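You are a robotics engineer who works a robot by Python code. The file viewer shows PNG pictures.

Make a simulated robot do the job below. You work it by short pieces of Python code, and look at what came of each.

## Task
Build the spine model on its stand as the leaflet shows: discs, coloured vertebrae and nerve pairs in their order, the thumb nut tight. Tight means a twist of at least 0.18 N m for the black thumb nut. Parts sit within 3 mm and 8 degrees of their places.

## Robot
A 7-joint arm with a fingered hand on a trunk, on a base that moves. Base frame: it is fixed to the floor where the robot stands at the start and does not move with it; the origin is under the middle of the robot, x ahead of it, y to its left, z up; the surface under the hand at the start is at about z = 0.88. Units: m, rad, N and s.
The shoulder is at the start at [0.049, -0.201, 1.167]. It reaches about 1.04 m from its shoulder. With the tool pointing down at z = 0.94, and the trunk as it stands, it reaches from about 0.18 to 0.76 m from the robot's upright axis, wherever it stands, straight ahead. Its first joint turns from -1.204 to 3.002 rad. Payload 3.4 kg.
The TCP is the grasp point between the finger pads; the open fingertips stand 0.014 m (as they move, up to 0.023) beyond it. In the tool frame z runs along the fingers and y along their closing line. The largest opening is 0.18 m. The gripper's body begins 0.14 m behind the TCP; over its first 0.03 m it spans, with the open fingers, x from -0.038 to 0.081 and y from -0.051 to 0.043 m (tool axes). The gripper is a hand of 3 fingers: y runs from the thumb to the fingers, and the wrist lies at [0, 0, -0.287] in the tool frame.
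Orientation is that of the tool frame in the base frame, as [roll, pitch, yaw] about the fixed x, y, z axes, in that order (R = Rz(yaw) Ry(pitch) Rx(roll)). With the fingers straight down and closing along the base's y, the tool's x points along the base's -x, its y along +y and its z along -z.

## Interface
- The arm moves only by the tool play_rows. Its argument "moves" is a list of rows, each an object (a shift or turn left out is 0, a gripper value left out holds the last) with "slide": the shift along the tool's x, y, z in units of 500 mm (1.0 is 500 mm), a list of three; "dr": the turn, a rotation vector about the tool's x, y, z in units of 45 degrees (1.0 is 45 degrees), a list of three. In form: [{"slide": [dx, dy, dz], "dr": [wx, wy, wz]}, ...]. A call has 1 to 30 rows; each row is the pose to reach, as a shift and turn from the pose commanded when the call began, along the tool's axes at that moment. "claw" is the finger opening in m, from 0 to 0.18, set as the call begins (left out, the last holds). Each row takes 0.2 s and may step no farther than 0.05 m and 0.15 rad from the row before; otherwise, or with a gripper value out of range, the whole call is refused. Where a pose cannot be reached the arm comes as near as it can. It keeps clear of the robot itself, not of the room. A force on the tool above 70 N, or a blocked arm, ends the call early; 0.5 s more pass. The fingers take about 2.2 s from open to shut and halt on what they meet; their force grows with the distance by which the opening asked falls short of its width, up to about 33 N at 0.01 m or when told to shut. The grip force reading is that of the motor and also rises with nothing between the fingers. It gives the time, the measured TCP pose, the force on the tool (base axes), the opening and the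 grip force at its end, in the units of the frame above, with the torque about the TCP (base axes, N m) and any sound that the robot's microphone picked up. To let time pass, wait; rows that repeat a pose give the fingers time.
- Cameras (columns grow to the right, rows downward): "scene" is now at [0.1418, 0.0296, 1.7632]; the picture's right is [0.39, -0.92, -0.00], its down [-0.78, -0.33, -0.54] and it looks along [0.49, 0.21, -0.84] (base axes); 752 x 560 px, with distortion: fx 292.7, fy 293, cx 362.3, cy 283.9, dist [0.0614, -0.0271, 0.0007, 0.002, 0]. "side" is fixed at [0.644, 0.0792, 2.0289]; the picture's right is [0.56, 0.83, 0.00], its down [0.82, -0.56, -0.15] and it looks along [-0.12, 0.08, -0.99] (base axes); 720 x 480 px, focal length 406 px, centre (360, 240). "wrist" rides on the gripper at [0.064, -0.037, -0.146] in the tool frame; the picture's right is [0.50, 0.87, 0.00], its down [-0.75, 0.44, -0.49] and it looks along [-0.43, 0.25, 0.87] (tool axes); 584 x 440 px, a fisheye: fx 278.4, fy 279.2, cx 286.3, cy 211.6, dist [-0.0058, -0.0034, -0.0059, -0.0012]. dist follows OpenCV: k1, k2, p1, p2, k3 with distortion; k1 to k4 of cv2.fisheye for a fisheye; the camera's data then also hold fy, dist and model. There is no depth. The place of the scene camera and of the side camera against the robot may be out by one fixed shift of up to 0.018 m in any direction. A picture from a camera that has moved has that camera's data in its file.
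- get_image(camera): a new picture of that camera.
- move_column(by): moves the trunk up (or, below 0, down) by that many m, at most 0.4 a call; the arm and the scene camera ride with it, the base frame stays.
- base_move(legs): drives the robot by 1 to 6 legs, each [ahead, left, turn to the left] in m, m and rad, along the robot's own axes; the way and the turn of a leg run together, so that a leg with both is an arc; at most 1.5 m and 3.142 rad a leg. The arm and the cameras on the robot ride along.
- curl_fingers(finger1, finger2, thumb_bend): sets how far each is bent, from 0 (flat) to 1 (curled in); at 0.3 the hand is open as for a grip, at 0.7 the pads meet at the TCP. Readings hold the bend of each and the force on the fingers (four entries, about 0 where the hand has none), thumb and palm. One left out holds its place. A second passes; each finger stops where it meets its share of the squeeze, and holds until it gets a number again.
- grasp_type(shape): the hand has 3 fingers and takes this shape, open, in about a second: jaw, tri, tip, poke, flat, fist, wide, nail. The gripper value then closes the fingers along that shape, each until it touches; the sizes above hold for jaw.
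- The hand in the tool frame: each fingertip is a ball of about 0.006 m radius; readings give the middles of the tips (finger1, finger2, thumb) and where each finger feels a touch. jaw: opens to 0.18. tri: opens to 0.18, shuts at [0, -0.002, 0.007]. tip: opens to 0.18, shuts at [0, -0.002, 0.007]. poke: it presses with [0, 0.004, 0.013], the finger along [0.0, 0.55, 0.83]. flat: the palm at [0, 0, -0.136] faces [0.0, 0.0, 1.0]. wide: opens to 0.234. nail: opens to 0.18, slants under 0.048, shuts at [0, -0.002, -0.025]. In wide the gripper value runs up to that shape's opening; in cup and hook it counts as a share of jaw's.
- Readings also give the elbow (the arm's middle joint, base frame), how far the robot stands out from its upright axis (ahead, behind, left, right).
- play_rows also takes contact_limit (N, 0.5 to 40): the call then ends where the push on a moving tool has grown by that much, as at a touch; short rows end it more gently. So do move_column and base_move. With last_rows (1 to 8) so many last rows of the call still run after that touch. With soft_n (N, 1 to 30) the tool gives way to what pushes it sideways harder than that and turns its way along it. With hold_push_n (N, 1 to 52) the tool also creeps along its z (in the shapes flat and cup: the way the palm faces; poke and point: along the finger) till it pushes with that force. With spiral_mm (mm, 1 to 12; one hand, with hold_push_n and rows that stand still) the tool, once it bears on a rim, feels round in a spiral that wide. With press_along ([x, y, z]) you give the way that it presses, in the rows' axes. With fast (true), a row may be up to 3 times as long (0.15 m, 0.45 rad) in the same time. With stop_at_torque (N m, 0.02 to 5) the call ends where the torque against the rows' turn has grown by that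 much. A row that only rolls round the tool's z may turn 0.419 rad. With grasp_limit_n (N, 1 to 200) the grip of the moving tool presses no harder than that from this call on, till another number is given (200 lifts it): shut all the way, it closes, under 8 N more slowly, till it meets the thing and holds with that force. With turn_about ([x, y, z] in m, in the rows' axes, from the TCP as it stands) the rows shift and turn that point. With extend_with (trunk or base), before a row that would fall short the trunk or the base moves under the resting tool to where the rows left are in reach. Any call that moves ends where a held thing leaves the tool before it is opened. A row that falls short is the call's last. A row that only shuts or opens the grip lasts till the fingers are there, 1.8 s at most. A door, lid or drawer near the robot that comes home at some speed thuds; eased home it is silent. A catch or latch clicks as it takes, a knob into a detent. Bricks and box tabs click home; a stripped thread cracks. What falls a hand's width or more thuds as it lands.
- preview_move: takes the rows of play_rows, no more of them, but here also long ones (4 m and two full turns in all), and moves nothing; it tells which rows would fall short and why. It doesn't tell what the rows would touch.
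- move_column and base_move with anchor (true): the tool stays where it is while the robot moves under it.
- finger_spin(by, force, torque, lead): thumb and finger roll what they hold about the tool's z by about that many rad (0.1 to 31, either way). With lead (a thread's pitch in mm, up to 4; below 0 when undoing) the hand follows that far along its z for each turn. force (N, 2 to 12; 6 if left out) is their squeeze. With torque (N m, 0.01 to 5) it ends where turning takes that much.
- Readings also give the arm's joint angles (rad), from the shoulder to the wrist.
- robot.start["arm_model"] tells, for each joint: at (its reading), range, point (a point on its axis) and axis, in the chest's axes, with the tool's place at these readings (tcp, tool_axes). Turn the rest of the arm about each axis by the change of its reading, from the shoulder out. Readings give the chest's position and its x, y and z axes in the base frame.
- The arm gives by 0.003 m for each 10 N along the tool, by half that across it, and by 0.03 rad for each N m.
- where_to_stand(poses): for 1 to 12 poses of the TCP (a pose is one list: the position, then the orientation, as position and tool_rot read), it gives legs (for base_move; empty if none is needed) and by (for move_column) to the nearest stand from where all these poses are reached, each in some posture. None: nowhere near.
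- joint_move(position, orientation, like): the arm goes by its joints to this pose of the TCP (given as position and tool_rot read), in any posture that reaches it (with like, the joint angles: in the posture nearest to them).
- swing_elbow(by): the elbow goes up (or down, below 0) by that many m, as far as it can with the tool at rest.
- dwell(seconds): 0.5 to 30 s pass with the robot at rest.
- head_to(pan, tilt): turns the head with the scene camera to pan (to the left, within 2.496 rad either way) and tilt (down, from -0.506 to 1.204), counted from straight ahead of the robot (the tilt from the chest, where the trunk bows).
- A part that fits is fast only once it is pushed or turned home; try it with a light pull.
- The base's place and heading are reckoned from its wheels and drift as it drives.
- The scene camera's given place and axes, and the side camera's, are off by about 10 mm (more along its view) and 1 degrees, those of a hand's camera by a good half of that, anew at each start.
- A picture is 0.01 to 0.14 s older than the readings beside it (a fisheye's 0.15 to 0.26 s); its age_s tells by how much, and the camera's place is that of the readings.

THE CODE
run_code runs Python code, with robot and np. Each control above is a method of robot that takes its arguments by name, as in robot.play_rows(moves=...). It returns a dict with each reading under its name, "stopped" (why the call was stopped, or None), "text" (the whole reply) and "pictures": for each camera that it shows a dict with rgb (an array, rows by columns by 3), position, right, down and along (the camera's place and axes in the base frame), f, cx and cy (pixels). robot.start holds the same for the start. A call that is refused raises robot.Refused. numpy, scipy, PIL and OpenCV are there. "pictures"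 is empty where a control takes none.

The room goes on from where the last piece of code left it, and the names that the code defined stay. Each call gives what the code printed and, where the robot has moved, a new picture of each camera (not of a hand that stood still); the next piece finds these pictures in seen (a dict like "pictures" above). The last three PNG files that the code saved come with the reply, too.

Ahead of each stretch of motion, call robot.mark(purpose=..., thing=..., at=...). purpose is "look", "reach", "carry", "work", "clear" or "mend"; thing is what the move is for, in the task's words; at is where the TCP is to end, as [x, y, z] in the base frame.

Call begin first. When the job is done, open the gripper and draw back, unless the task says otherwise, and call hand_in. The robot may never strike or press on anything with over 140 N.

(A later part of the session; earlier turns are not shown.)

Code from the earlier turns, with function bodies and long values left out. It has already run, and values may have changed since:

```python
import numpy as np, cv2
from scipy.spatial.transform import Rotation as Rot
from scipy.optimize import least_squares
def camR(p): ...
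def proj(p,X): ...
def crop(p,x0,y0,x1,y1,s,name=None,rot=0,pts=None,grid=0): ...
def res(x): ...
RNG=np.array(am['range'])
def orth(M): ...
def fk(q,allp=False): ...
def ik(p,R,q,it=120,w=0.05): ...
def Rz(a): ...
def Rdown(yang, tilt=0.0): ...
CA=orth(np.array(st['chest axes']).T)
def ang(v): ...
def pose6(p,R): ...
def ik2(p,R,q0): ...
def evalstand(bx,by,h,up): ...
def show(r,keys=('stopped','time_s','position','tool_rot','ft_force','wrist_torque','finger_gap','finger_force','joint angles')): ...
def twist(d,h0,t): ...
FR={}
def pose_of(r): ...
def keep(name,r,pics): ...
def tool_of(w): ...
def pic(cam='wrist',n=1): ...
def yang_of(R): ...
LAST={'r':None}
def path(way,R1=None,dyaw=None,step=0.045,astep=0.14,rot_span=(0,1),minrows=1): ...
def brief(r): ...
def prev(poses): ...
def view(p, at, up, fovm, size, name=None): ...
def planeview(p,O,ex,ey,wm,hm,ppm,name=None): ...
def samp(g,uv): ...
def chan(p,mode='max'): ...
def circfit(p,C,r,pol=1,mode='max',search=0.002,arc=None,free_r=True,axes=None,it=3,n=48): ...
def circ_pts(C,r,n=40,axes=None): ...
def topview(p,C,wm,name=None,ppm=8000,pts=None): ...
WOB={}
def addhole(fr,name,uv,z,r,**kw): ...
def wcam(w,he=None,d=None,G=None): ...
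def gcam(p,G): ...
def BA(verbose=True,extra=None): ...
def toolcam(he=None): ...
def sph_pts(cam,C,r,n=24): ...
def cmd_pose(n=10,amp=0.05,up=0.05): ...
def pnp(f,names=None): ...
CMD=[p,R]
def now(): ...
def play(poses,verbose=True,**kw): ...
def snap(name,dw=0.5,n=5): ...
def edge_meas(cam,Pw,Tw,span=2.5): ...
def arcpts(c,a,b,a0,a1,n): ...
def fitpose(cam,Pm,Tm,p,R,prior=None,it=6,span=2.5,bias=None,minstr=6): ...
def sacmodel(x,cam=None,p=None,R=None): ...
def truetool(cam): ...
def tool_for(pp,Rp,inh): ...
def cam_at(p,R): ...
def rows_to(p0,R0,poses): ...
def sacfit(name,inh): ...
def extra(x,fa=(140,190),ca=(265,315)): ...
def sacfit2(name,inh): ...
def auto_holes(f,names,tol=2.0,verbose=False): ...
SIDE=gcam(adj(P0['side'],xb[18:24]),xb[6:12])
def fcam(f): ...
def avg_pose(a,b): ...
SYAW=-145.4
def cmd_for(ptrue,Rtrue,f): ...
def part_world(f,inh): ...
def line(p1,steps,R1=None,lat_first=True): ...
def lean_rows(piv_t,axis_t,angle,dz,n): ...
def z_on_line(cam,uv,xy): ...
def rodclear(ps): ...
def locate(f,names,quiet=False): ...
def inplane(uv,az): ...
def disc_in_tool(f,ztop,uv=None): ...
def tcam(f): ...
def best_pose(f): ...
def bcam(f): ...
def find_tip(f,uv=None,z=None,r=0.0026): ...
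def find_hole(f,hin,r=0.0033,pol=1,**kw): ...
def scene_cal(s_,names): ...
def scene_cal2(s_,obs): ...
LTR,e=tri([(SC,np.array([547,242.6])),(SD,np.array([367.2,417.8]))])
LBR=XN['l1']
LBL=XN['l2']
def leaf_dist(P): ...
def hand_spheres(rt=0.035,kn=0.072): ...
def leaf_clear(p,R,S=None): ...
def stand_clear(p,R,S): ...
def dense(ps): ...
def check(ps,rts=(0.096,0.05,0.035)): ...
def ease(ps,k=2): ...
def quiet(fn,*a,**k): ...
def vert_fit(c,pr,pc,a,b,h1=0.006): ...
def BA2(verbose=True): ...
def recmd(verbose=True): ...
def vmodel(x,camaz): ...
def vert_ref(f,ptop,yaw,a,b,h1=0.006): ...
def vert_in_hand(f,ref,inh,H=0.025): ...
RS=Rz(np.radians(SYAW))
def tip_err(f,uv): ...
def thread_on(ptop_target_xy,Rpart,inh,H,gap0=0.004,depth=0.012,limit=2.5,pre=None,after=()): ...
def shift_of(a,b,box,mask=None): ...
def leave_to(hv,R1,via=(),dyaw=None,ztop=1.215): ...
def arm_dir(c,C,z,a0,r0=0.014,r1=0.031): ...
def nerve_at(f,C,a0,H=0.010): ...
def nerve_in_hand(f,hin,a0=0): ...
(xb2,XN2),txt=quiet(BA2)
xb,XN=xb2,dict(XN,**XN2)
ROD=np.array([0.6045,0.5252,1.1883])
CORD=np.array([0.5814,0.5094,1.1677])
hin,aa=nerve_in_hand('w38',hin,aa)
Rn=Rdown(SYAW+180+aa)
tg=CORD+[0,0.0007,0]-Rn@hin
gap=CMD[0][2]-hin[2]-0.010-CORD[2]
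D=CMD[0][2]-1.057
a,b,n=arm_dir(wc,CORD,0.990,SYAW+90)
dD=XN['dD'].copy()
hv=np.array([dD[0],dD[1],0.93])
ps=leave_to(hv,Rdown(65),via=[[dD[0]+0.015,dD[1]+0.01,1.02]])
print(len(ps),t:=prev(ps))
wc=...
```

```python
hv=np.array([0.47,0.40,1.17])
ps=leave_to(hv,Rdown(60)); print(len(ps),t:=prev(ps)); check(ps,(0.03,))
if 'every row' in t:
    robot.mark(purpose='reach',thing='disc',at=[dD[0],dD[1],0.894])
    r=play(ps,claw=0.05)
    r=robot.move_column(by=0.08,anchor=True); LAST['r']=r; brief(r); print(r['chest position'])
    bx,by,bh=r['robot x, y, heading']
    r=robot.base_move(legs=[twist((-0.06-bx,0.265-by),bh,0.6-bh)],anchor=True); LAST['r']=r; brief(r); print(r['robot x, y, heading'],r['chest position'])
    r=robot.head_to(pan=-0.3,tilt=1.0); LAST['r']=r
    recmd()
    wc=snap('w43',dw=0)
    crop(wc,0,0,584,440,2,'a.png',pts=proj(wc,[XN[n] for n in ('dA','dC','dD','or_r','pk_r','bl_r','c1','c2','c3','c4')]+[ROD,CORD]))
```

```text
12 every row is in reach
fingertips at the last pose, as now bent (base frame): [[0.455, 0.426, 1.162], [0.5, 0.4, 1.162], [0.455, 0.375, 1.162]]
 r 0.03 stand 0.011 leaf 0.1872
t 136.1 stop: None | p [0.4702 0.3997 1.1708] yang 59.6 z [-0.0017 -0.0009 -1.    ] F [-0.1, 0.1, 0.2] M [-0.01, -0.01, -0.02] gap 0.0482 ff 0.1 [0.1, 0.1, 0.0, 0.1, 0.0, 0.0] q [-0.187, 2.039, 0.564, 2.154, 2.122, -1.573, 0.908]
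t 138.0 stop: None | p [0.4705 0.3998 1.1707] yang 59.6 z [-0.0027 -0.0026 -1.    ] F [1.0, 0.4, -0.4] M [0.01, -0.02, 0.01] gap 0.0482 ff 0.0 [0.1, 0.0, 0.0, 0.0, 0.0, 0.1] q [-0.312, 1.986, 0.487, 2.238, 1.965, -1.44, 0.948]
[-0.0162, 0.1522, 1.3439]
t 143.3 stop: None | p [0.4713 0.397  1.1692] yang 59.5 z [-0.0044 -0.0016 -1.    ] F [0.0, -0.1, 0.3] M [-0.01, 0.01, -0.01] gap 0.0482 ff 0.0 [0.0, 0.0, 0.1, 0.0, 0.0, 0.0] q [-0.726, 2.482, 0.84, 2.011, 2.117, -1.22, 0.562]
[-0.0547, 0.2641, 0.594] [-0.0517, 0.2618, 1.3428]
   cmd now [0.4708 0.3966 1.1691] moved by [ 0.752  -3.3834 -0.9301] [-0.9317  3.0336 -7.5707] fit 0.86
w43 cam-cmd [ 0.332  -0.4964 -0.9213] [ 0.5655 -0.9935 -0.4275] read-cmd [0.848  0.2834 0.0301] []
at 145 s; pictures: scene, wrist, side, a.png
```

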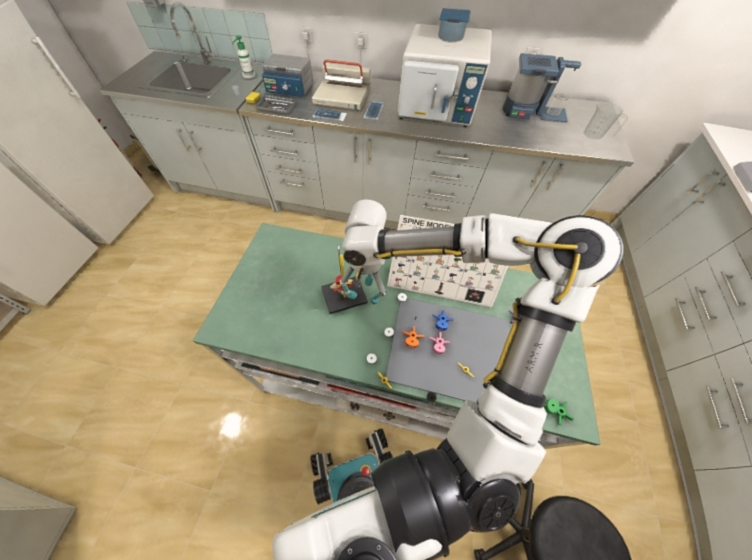

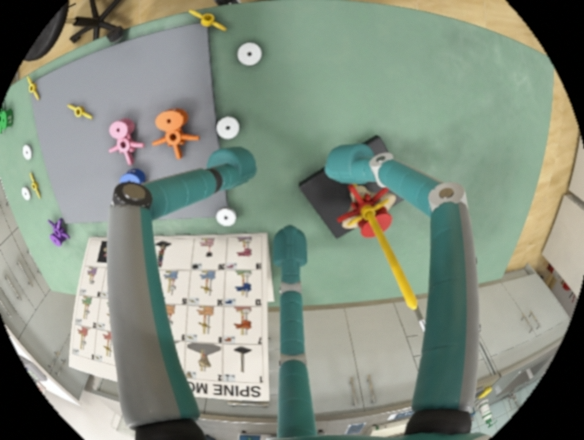

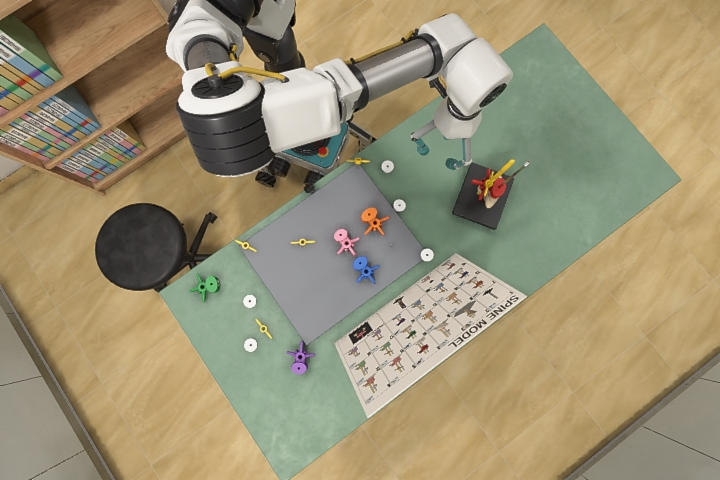

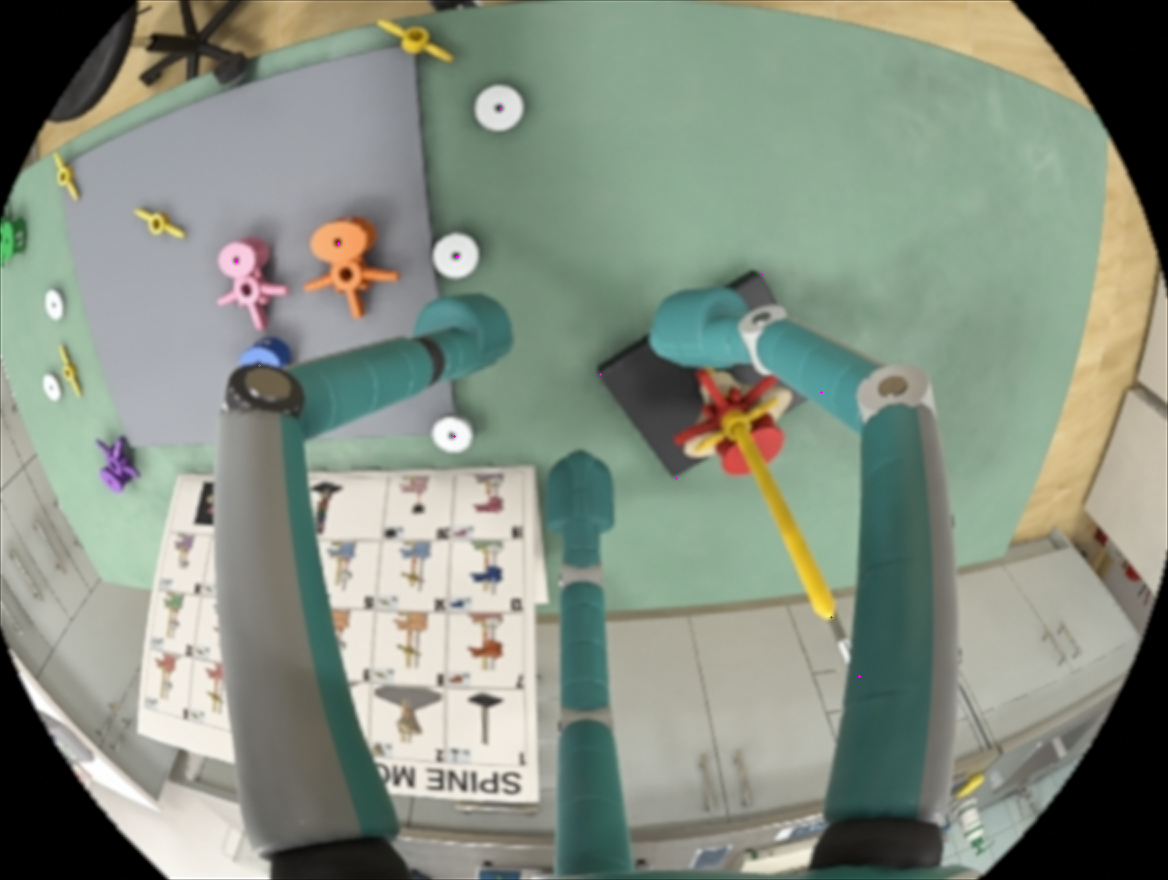

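```python
FR['w43']['pics']['wrist']=pic('wrist',8)
crop(FR['w43']['pics']['wrist'],395,280,435,335,14,'a.png',grid=5)
auto_holes('w43',['dA','dC','dD','or_r','pk_r','or_c'],tol=3,verbose=True)
def reloc(frames,extra={}):
    global ROD,CORD,SYAW,RS,LBR,LBL,LTR,SIDE
    obs=[(f,n,u) for (f,n),u in WOB.items() if f in frames]
    def T(x,P): return (np.array(P)-[0.5,0.3,0])@Rz(x[3]).T+[0.5,0.3,0]+x[:3]
    def res(x):
        r=[x[2:3]/0.0007]
        for i,f in enumerate(frames):
            d=x[4+6*i:10+6*i]; p,R=best_pose(f); c=cam_at(p+d[:3],Rot.from_rotvec(d[3:]).as_matrix()@R); r.append(np.r_[d[:3]/0.0006,d[3:]/0.002])
            for ff,n,u in obs:
                if ff==f: r.append((proj(c,T(x,XN[n]))[0]-u)/0.25)
        return np.concatenate(r)
    so=least_squares(res,np.zeros(4+6*len(frames)),x_scale=1e-3,loss='soft_l1'); x=so.x; print('drift',x[:4]*1e3,'res',np.round(so.fun[7:]*0.25,1))
    for n in XN: XN[n]=T(x,XN[n])
    ROD,CORD,LBR,LBL,LTR=[T(x,P) for P in (ROD,CORD,LBR,LBL,LTR)]; SYAW+=np.degrees(x[3]); RS=Rz(np.radians(SYAW))
    s=dict(SIDE); s['position']=T(x,SIDE['position']); s['right'],s['down'],s['along']=(Rz(x[3])@camR(SIDE)).T; SIDE=s
    print(ROD,CORD,SYAW)
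```

```text
w43 dA ok [-1.2174 -0.3005] r 2.94 e 0.15
w43 dC ok [-0.9359 -0.5384] r 2.72 e 0.12
w43 dD ok [-0.7408 -0.0232] r 2.64 e 0.01
w43 or_r ok [-0.4639 -0.4951] r 2.86 e 0.05
w43 pk_r ok [-0.2686 -0.609 ] r 2.82 e 0.09
w43 or_c ok [-0.5833 -0.4062] r 5.17 e 0.08
at 145 s; pictures: a.png
```

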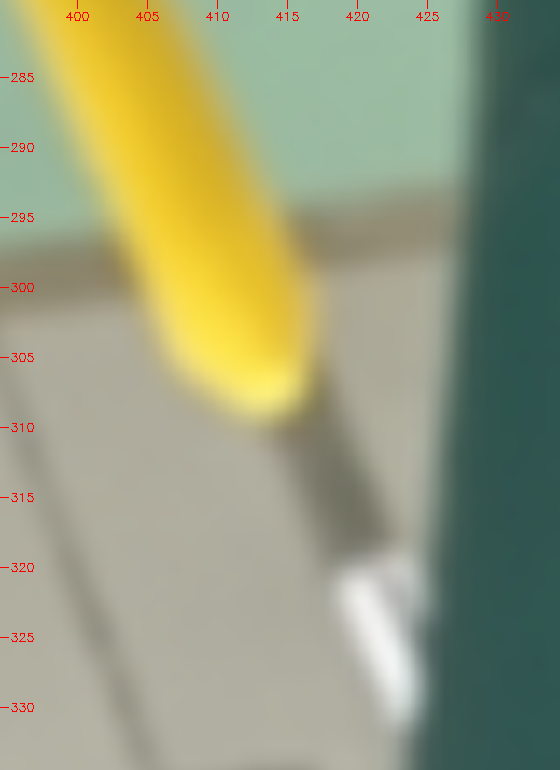

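```python
WOB['w43','cordtip']=np.array([413.6,307.3]); reloc(['w43'])
dD=XN['dD'].copy(); hv=np.array([dD[0],dD[1],0.925])
ps=ease(path([[dD[0]+0.01,dD[1]+0.005,1.02],hv],Rdown(70))); print(len(ps),t:=prev(ps+[(hv-[0,0,0.03],Rdown(70))]))
if 'every row' in t:
    r=play(ps)
    wc=snap('w44'); Ch,rel=disc_in_tool('w44',0.8877)
```

```text
drift [-1.1264 -1.2276 -0.4071 -2.1309] res [ 0.3 -0.1  0.1  0.2  0.  -0.1 -0.1  0.  -0.1  0.  -0.1 -0.1 -0.   0. ]
[0.6039 0.5237 1.1879] [0.5807 0.508  1.1673] -145.52208878699003
10 every row is in reach
fingertips at the last pose, as now bent (base frame): [[0.349, 0.367, 0.887], [0.4, 0.348, 0.887], [0.358, 0.313, 0.887]]
t 147.2 stop: None | p [0.3679 0.343  0.9248] yang 70.0 z [-0.0013  0.0022 -1.    ] F [-0.5, -0.4, 0.8] M [0.02, -0.02, -0.01] gap 0.0484 ff 0.1 [0.1, 0.0, 0.0, 0.1, 0.0, 0.0] q [-1.108, 2.449, 0.567, 2.382, 1.29, -0.85, 0.991]
w44 cam-cmd [ 0.4958 -0.2373  0.1622] [ 2.4269 -0.4138  0.0054] read-cmd [-0.7101  0.6422  0.    ] ['mean force: [-0.04, -0.22, 0.23]']
hole [0.3696 0.3419 0.8877] r 3.24 rel [  0.2936  -0.3795 -37.4622] tool [-0.4222 -0.3469 37.4613]
at 148 s; pictures: scene, wrist, side
```

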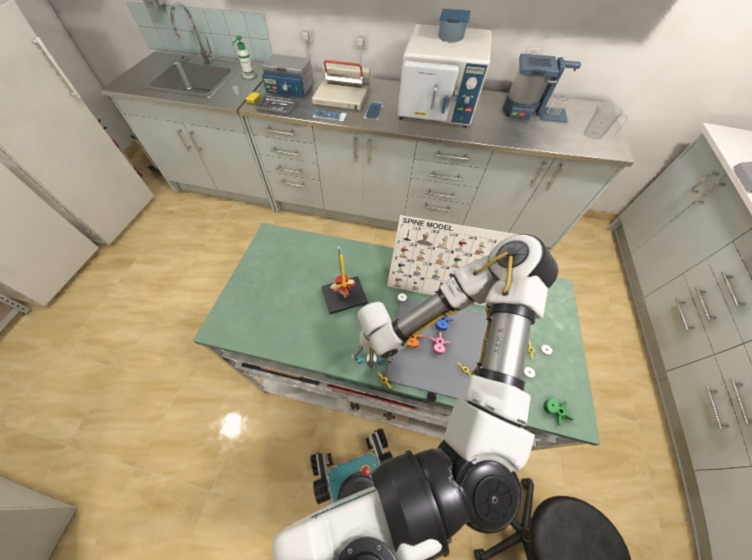

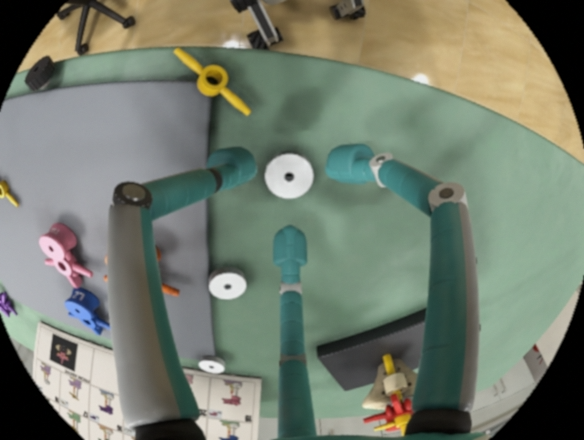

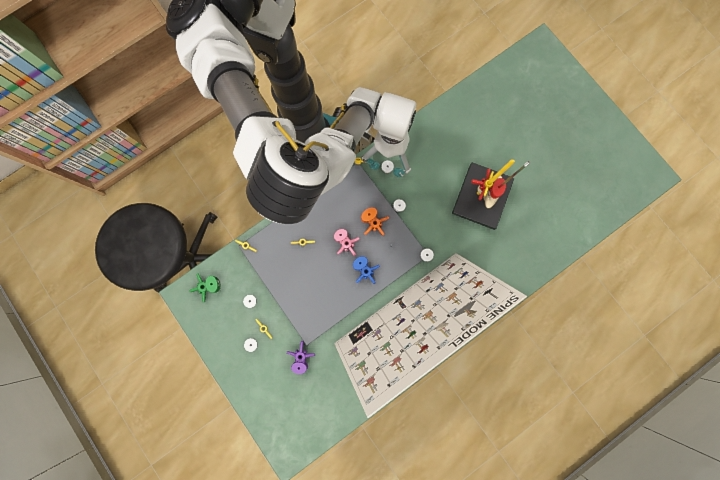

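```python
tg=CMD[0]+[rel[0],rel[1],0]
r=play(line(tg,[0.009,0.012,0.006,0.002]),verbose=False)
r=play([now()]*5,hold_push_n=4); print(r['fingertips'])
r=play([now()]*3,claw=0.0,grasp_limit_n=5,hold_push_n=4); print(r['fingertips'])
wc=snap('w45',dw=0); Ch,rel=disc_in_tool('w45',0.8875)
crop(wc,220,120,370,270,6,'a.png',grid=10)
```

```text
t 150.0 stop: None | p [0.3689 0.343  0.8951] yang 70.0 z [-0.0012  0.0053 -1.    ] F [-0.5, -0.8, 5.1] M [0.05, 0.0, 0.0] gap 0.049 ff 0.1 [2.1, 1.5, 0.0, 0.0, 0.9, 0.0] q [-1.171, 2.477, 0.527, 2.342, 1.201, -0.799, 1.035]
   > mean force: [-0.48, -0.04, 2.59]
   > touch: [[0.0277, 0.0167, 0.0148], [-0.028, 0.0149, 0.0149], [-0.0006, -0.0322, 0.0145]]
   cmd now [0.3697 0.3414 0.8924] moved by [ 0.5845 -0.8123 -3.6038] [-0.0724  0.03   -0.0041] fit 0.94
[[0.027, 0.0151, 0.0068], [-0.0264, 0.0156, 0.0066], [0.0001, -0.0311, 0.0065]]
t 151.2 stop: None | p [0.3694 0.343  0.8947] yang 69.9 z [-0.0006  0.0041 -1.    ] F [0.1, -0.2, 2.1] M [0.05, 0.04, 0.02] gap 0.0314 ff 4.8 [4.8, 4.6, 0.1, 0.0, 4.1, 0.0] q [-1.171, 2.48, 0.527, 2.339, 1.206, -0.799, 1.035]
   > mean force: [-0.14, -0.22, 4.39]
   > touch: [[0.017, 0.0093, 0.0092], [-0.0159, 0.0093, 0.0097], [0.0002, -0.0162, 0.0073]]
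   cmd now [0.3697 0.3418 0.8934] moved by [0.0303 0.4053 1.0048] [-0.0982  0.0406 -0.1206] fit 0.78
[[0.0194, 0.0108, 0.0073], [-0.0193, 0.0108, 0.007], [-0.0002, -0.0211, 0.0074]]
w45 cam-cmd [ 0.2835 -0.803  -0.0544] [ 2.2619 -1.6984 -1.2757] read-cmd [-0.3184  1.2287  1.299 ] ['mean force: [-0.14, -0.22, 4.39]']
hole [0.3685 0.3416 0.8875] r 3.33 rel [-1.4907  0.6159 -5.8466] tool [1.6164 0.0519 5.8454]
at 151 s; pictures: scene, wrist, side, a.png
```

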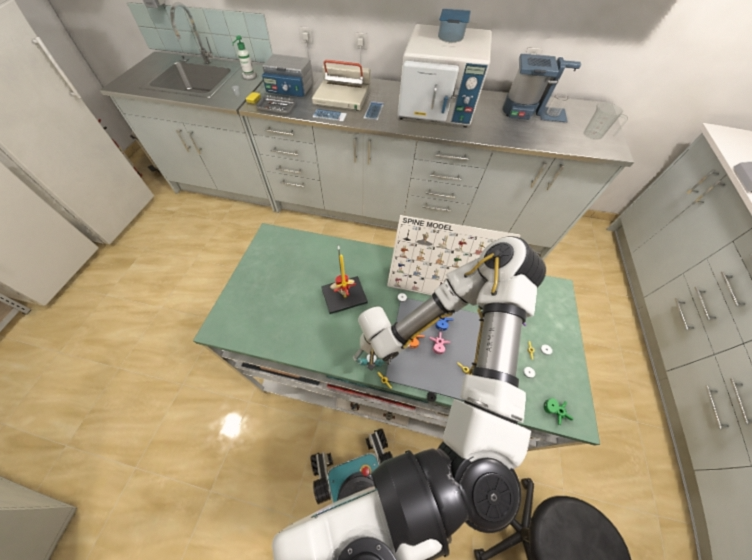

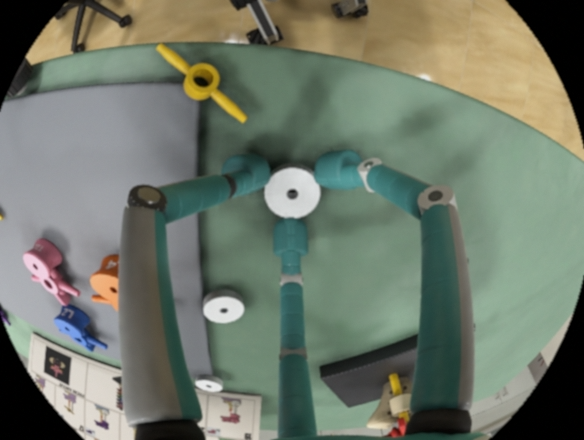

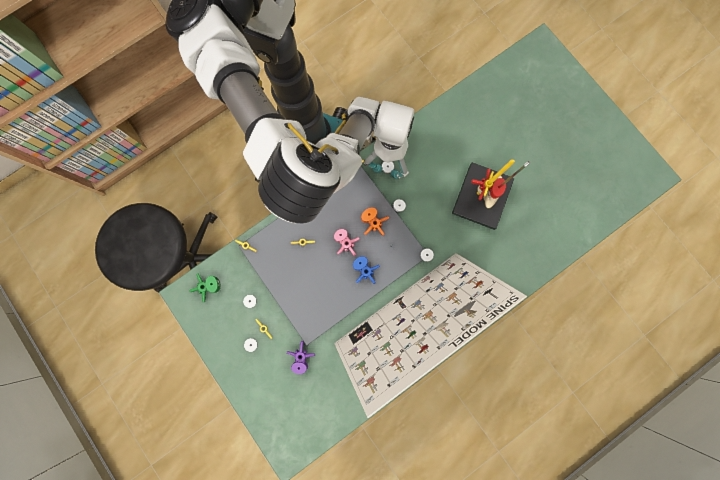

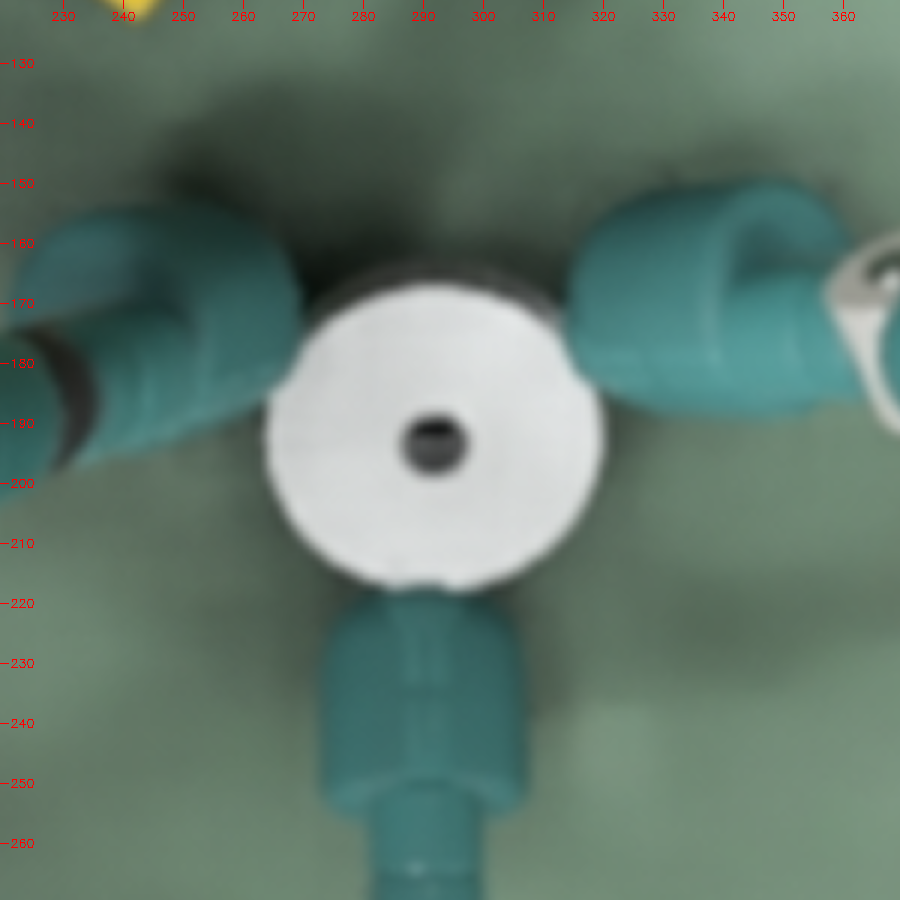

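```python
p0,R0=now(); robot.mark(purpose='carry',thing='disc',at=[ROD[0],ROD[1],1.057])
r=play([(p0+[0,0,z],R0) for z in (0.005,0.013,0.025)]); print(r['fingertips'])
wc=snap('w46',dw=0); hin=find_hole('w46',np.array([0.0015,0,0.0067]))
crop(wc,220,120,370,270,6,'a.png',grid=10)
```

```text
t 153.1 stop: None | p [0.3706 0.3414 0.9183] yang 69.9 z [-0.0006  0.0041 -1.    ] F [0.5, 0.3, 0.7] M [-0.01, 0.0, 0.01] gap 0.0319 ff 5.3 [4.5, 4.3, 0.0, 0.0, 4.6, 0.1] q [-1.091, 2.482, 0.518, 2.374, 1.276, -0.798, 1.007]
   > touch: [[0.0152, 0.009, 0.0076], [-0.0156, 0.0075, 0.0075], [-0.0002, -0.0167, 0.0065]]
[[0.0194, 0.0108, 0.0073], [-0.0193, 0.0108, 0.007], [-0.0002, -0.0211, 0.0074]]
w46 cam-cmd [ 0.8591 -1.2248 -0.9595] [ 2.6825  1.1803 -1.0559] read-cmd [ 0.8816 -0.3713 -0.101 ] []
hole in tool [0.6841 0.2187 6.7   ] r 3.38 e 0.04
at 153 s; pictures: scene, wrist, side, a.png
```

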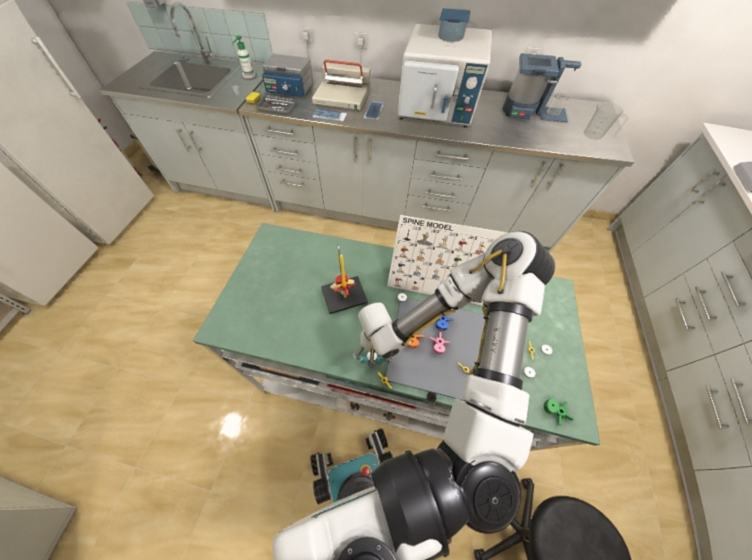

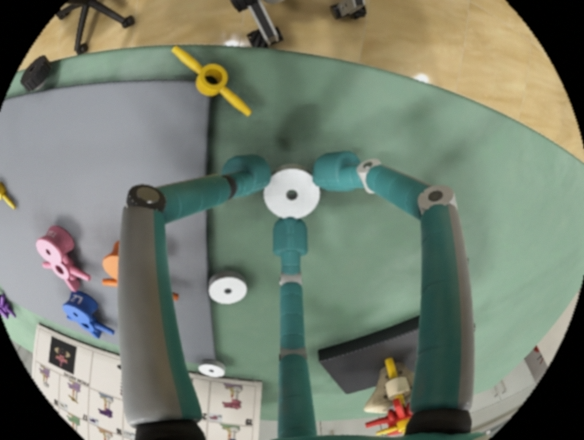

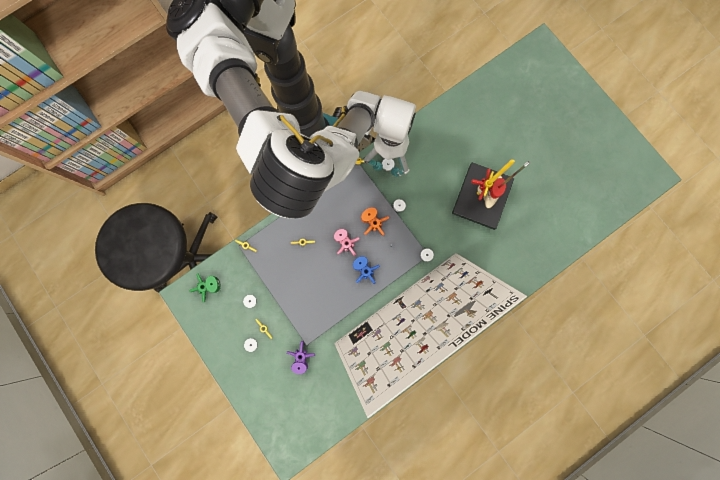

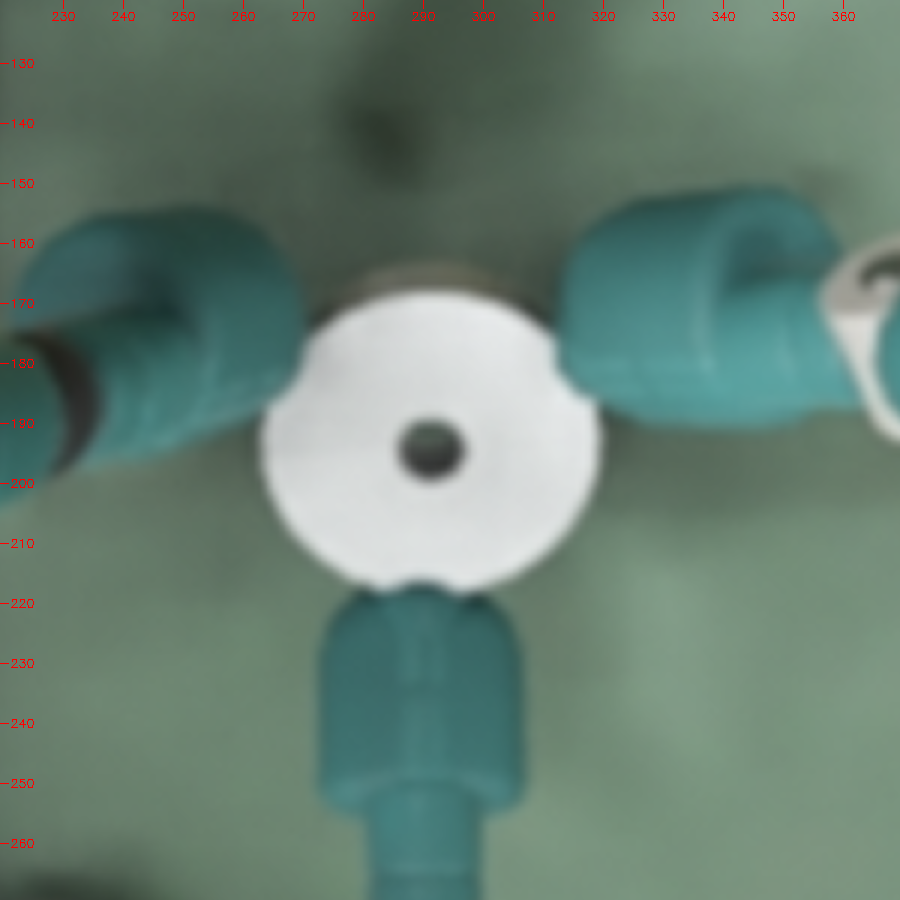

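```python
def carry_to(pg,Rg,via=None,dyaw=None,rt=0.022,span=(0.1,0.85),lift=0.0):
    p0,R0=now(); u=(np.array(pg)-p0)[:2]
    if via is None: via=[[p0[0]+0.08*u[0],p0[1]+0.08*u[1],p0[2]+0.6*(pg[2]-p0[2])],[p0[0]+0.6*u[0],p0[1]+0.6*u[1],pg[2]+0.004]]
    if lift: via=[p0+[0,0,lift]]+via
    ps=ease(path(via+[pg],Rg,dyaw=dyaw,rot_span=span,step=0.047)); t=prev(ps); print(len(ps),t.split('\n')[0]); check(ps,(rt,))
    assert 'every row' in t
    return ps
Rd=Rdown(SYAW+240); pg=ROD+[0,0,0.0075+0.014]-Rd@hin
r=play(carry_to(pg+[-0.02,-0.048,0],Rd))
wc=snap('w47',dw=0.8); hin=find_hole('w47',hin)
crop(bcam('w47'),240,130,380,260,7,'a.png',grid=10,pts=proj(bcam('w47'),[ROD,CORD]))
```

```text
13 would fall short: row 12, 13 (row 12: joint 1, 2 at its end (1 is at the shoulder); short by 0.005 m and 0.0 rad; another posture of the arm reaches the last pose; with extend_with the robot looks for a place from which the rows are in reach)
 r 0.022 stand 0.032 leaf 0.2551
Traceback (most recent call last):
  File "code80", line 10, in <module>
    r=play(carry_to(pg+[-0.02,-0.048,0],Rd))
           ~~~~~~~~^^^^^^^^^^^^^^^^^^^^^^^^
  File "code80", line 7, in carry_to
    assert 'every row' in t
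           ^^^^^^^^^^^^^^^^
AssertionError
at 153 s; pictures: scene, wrist, side
```

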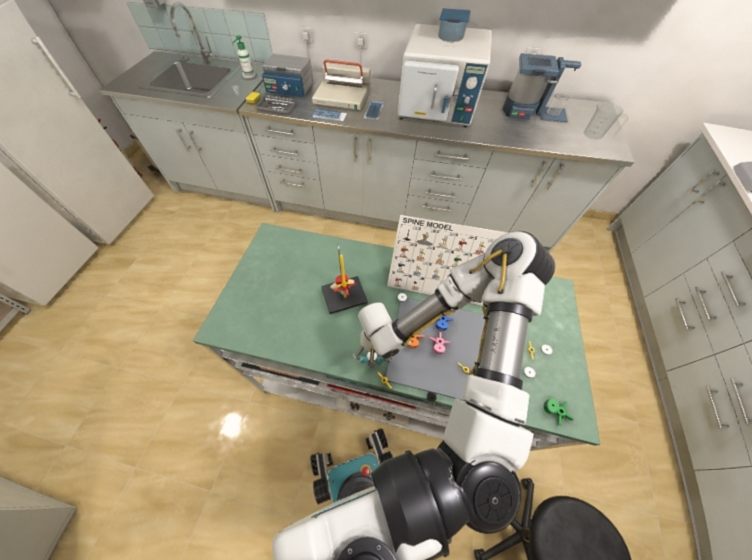

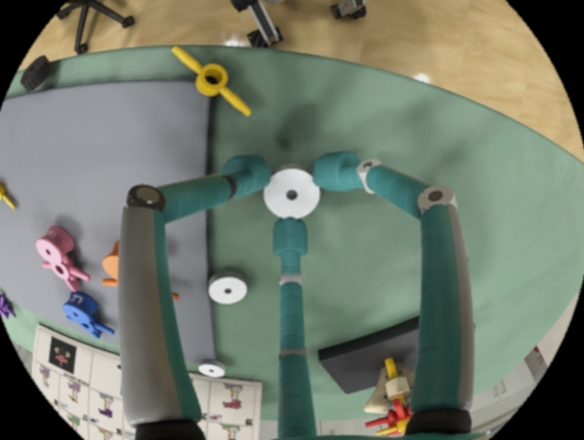

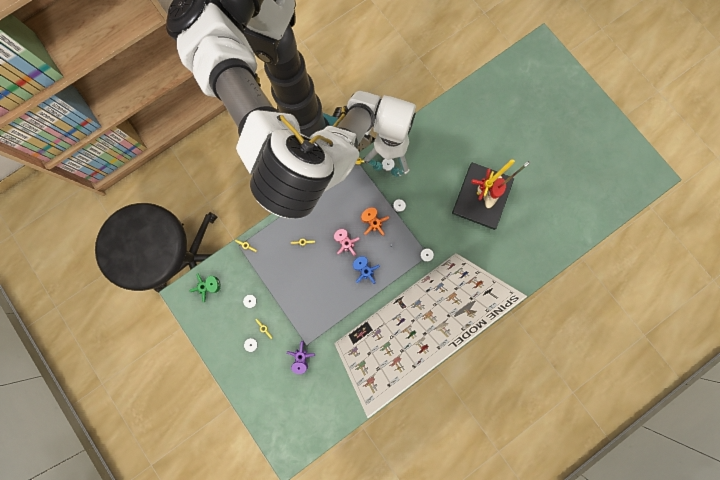

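```python
import inspect
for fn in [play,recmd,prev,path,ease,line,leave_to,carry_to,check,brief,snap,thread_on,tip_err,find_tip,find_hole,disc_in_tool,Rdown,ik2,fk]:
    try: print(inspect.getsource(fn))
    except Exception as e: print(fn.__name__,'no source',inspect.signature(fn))
print(LAST['r']['text'])
```

```text
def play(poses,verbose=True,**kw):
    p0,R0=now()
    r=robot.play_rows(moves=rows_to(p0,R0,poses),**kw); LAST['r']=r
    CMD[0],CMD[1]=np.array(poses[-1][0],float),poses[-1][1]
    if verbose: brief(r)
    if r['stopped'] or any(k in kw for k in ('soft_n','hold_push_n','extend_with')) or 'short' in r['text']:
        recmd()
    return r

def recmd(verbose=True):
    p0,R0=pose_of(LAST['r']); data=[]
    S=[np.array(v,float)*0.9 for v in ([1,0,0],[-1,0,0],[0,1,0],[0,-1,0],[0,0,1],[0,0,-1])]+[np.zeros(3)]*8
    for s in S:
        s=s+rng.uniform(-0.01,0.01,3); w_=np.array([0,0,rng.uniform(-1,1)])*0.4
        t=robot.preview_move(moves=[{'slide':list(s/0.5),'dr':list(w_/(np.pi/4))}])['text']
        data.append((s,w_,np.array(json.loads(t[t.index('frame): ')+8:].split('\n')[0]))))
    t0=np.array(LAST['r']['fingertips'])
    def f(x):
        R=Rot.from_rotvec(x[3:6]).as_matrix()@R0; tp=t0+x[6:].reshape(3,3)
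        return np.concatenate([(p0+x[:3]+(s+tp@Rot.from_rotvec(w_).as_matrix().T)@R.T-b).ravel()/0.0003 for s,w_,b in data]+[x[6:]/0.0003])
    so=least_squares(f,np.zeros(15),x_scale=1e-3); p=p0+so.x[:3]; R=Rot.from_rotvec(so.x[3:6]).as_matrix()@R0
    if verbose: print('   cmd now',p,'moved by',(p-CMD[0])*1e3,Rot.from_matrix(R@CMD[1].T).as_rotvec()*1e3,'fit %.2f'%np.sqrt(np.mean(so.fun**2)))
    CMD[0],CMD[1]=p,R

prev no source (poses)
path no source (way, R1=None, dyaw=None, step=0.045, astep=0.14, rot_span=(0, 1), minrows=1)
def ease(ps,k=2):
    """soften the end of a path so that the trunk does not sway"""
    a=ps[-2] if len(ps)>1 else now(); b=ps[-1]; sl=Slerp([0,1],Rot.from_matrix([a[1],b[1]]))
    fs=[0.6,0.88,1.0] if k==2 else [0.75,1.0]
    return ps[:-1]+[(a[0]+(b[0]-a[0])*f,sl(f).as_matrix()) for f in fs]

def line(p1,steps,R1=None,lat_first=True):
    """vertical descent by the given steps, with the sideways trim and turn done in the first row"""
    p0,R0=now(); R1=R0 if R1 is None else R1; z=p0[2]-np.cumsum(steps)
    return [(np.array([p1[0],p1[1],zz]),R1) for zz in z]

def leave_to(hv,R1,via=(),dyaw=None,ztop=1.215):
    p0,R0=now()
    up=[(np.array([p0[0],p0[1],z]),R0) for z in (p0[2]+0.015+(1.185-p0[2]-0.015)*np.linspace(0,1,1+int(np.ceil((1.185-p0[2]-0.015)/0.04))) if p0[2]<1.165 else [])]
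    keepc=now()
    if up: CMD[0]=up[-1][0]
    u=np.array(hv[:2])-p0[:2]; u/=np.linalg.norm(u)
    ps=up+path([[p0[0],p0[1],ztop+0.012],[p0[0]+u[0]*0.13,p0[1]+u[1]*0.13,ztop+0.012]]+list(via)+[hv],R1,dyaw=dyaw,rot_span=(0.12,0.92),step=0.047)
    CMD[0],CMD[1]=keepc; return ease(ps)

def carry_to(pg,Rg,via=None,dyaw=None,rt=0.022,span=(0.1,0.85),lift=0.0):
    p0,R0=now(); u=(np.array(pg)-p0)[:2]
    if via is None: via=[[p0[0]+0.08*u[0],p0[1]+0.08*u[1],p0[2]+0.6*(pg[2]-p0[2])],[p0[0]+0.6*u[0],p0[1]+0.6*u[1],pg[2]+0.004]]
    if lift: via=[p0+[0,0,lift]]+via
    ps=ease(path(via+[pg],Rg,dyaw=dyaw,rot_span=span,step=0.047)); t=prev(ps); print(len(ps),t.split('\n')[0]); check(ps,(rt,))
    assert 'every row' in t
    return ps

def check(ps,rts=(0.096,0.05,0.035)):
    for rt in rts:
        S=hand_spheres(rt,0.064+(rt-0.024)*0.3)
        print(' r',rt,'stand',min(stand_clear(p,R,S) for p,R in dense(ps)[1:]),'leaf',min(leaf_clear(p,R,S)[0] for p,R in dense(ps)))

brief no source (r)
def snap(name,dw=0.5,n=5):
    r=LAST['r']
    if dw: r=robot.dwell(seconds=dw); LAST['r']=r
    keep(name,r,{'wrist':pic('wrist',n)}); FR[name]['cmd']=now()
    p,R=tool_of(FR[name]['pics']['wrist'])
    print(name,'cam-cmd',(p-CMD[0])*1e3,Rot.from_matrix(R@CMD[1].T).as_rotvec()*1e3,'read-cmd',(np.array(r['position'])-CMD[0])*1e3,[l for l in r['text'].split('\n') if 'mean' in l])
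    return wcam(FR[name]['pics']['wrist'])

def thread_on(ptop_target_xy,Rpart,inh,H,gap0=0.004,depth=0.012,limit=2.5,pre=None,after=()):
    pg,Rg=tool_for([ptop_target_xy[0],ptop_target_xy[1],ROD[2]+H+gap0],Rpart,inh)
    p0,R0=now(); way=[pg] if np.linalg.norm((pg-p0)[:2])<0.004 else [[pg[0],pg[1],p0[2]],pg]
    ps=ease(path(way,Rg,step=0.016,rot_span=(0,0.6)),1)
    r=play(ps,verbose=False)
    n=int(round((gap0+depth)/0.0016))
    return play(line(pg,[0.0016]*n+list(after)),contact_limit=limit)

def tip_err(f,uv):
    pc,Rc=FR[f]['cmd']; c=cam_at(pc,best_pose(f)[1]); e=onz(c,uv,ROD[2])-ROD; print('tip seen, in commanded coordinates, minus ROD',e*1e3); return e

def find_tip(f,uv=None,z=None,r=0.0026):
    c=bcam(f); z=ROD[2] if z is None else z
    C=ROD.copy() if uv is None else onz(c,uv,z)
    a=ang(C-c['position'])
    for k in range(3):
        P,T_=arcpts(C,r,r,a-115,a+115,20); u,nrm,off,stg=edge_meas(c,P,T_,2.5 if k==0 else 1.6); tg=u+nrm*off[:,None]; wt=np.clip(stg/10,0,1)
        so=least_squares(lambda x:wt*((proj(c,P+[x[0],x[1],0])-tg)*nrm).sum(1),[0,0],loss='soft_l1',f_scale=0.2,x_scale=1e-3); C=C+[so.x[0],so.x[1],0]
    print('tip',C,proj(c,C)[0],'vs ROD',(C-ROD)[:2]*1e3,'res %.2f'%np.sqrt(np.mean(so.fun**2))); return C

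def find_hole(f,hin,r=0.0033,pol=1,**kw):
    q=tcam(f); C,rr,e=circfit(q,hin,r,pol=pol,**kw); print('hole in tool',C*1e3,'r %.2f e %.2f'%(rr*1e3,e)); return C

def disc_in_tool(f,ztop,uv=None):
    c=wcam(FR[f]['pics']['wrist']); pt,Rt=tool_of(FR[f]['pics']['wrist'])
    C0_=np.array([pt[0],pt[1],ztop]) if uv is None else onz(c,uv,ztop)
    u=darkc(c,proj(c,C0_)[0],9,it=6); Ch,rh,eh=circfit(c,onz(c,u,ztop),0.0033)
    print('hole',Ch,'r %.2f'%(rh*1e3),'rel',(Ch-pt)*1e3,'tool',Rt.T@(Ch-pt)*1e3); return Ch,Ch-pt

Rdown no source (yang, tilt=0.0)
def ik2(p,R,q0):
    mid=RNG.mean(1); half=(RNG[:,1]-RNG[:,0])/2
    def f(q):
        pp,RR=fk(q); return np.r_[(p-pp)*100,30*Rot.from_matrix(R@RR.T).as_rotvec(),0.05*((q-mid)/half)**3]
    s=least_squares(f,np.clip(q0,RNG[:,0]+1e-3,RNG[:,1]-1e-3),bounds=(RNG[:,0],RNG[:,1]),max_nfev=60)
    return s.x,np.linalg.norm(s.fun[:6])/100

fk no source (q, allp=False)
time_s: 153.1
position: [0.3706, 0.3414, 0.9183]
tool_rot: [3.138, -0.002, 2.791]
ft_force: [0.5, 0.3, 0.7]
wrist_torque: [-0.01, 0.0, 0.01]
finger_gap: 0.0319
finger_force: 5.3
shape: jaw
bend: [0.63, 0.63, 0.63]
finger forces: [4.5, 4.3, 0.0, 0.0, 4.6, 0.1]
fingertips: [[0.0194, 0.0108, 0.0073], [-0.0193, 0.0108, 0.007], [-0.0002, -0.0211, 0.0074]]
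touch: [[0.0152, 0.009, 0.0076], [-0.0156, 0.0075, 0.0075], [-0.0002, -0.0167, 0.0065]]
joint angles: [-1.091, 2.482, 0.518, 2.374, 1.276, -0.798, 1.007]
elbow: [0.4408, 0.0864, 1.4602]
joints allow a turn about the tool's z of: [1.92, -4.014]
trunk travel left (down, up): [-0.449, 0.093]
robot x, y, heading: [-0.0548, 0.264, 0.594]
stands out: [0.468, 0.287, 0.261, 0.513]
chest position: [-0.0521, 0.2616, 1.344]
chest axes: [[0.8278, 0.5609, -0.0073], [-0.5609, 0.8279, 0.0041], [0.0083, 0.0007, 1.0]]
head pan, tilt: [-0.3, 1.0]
at 153 s; pictures: none, as the robot has not moved
```

```python
print(RNG)
am=robot.start['arm_model']; print(am)
r=LAST['r']; print([k for k in r.keys()])
q=np.array(r['joint_angles']); print(fk(q))
cp=np.array(r['chest_position']); CA=np.array(r['chest_axes']).T
print(cp+CA@fk(q)[0])
print(XN)
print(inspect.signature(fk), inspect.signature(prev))
print(fk(q,True))
```

```text
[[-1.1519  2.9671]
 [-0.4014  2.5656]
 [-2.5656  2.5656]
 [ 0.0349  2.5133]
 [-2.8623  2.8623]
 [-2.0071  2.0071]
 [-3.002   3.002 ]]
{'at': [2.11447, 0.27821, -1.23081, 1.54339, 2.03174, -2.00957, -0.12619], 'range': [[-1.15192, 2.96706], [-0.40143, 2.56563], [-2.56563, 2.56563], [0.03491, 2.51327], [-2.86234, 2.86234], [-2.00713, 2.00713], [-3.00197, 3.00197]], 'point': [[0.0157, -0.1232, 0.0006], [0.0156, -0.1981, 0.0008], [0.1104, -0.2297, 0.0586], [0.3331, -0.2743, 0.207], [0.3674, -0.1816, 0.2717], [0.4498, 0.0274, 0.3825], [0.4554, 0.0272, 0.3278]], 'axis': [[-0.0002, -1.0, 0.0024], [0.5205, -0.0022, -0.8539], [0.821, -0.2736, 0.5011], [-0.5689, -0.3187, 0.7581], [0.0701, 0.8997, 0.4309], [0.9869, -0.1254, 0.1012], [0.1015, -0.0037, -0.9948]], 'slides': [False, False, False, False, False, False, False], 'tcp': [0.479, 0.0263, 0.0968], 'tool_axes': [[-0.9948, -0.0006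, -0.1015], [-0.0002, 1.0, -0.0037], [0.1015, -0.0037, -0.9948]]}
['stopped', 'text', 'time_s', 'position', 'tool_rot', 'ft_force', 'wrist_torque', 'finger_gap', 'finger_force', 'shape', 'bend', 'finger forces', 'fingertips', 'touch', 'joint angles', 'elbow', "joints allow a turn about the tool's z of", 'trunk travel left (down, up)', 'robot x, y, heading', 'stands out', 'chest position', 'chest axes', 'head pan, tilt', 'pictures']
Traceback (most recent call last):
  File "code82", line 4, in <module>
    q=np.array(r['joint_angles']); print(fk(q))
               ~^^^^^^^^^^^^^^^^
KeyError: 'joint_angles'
at 153 s; pictures: none, as the robot has not moved
```

```python
q=np.array(r['joint angles']); print(fk(q))
cp=np.array(r['chest position']); CA=np.array(r['chest axes']).T
print(cp+CA@fk(q)[0])
print(XN)
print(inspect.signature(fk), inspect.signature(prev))
print(fk(q,True))
```

```text
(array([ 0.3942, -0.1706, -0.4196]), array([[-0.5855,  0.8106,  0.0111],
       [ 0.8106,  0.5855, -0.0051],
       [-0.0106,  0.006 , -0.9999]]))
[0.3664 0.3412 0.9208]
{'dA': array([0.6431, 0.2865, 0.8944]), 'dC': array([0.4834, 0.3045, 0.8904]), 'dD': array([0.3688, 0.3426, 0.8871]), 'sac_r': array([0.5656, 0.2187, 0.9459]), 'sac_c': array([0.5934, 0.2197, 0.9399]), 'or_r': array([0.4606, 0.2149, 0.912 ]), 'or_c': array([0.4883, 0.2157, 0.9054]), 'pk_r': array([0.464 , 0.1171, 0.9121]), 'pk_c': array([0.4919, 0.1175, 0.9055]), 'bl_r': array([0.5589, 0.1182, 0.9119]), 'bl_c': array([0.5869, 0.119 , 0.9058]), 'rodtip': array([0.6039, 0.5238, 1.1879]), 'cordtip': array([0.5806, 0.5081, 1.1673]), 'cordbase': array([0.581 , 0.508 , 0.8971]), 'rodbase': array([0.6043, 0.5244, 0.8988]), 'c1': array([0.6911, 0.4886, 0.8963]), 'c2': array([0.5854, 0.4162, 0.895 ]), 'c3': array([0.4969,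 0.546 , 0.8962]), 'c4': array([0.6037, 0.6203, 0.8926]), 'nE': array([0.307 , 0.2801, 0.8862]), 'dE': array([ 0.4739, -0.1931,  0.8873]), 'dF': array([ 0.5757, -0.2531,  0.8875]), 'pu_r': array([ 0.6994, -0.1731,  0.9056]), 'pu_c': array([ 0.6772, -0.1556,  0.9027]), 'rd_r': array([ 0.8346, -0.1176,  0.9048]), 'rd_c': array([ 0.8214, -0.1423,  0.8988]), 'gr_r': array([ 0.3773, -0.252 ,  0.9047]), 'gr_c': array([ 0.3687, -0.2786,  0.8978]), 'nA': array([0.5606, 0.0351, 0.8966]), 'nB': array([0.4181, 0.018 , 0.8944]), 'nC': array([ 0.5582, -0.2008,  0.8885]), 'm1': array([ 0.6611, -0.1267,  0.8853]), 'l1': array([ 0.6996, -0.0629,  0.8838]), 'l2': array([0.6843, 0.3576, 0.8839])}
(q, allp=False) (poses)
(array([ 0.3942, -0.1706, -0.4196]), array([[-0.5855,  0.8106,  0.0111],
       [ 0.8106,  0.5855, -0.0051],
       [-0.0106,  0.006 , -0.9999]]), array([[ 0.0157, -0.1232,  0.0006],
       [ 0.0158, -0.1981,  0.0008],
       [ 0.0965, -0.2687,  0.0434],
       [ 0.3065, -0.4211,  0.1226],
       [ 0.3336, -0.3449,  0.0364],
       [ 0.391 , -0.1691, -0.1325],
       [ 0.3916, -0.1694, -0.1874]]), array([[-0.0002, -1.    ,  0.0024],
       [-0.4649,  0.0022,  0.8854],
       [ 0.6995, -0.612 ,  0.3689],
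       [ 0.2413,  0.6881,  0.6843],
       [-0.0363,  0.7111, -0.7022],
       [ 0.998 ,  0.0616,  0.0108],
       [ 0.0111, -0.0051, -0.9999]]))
at 153 s; pictures: none, as the robot has not moved
```

```python
sc=pic('scene',5); sd=pic('side',5)
from PIL import Image
Image.fromarray(np.clip(sc['rgb'],0,255).astype(np.uint8)).resize((1504,1120),Image.LANCZOS).save('sc.png')
print(proj(SIDE,np.array([[0.29,0.125,0.885],[0.333,-0.126,0.885],[0.307,0.28,0.885]])))
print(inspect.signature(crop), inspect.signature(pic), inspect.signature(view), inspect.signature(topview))
Image.fromarray(np.clip(sd['rgb'],0,255).astype(np.uint8)).crop((180,40,500,300)).resize((1280,1040),Image.LANCZOS).save('sd.png')
```

```text
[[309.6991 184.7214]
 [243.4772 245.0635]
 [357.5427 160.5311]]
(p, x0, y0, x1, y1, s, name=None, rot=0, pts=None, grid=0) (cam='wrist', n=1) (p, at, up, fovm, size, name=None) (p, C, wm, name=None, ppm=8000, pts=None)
at 153 s; pictures: sc.png, sd.png
```

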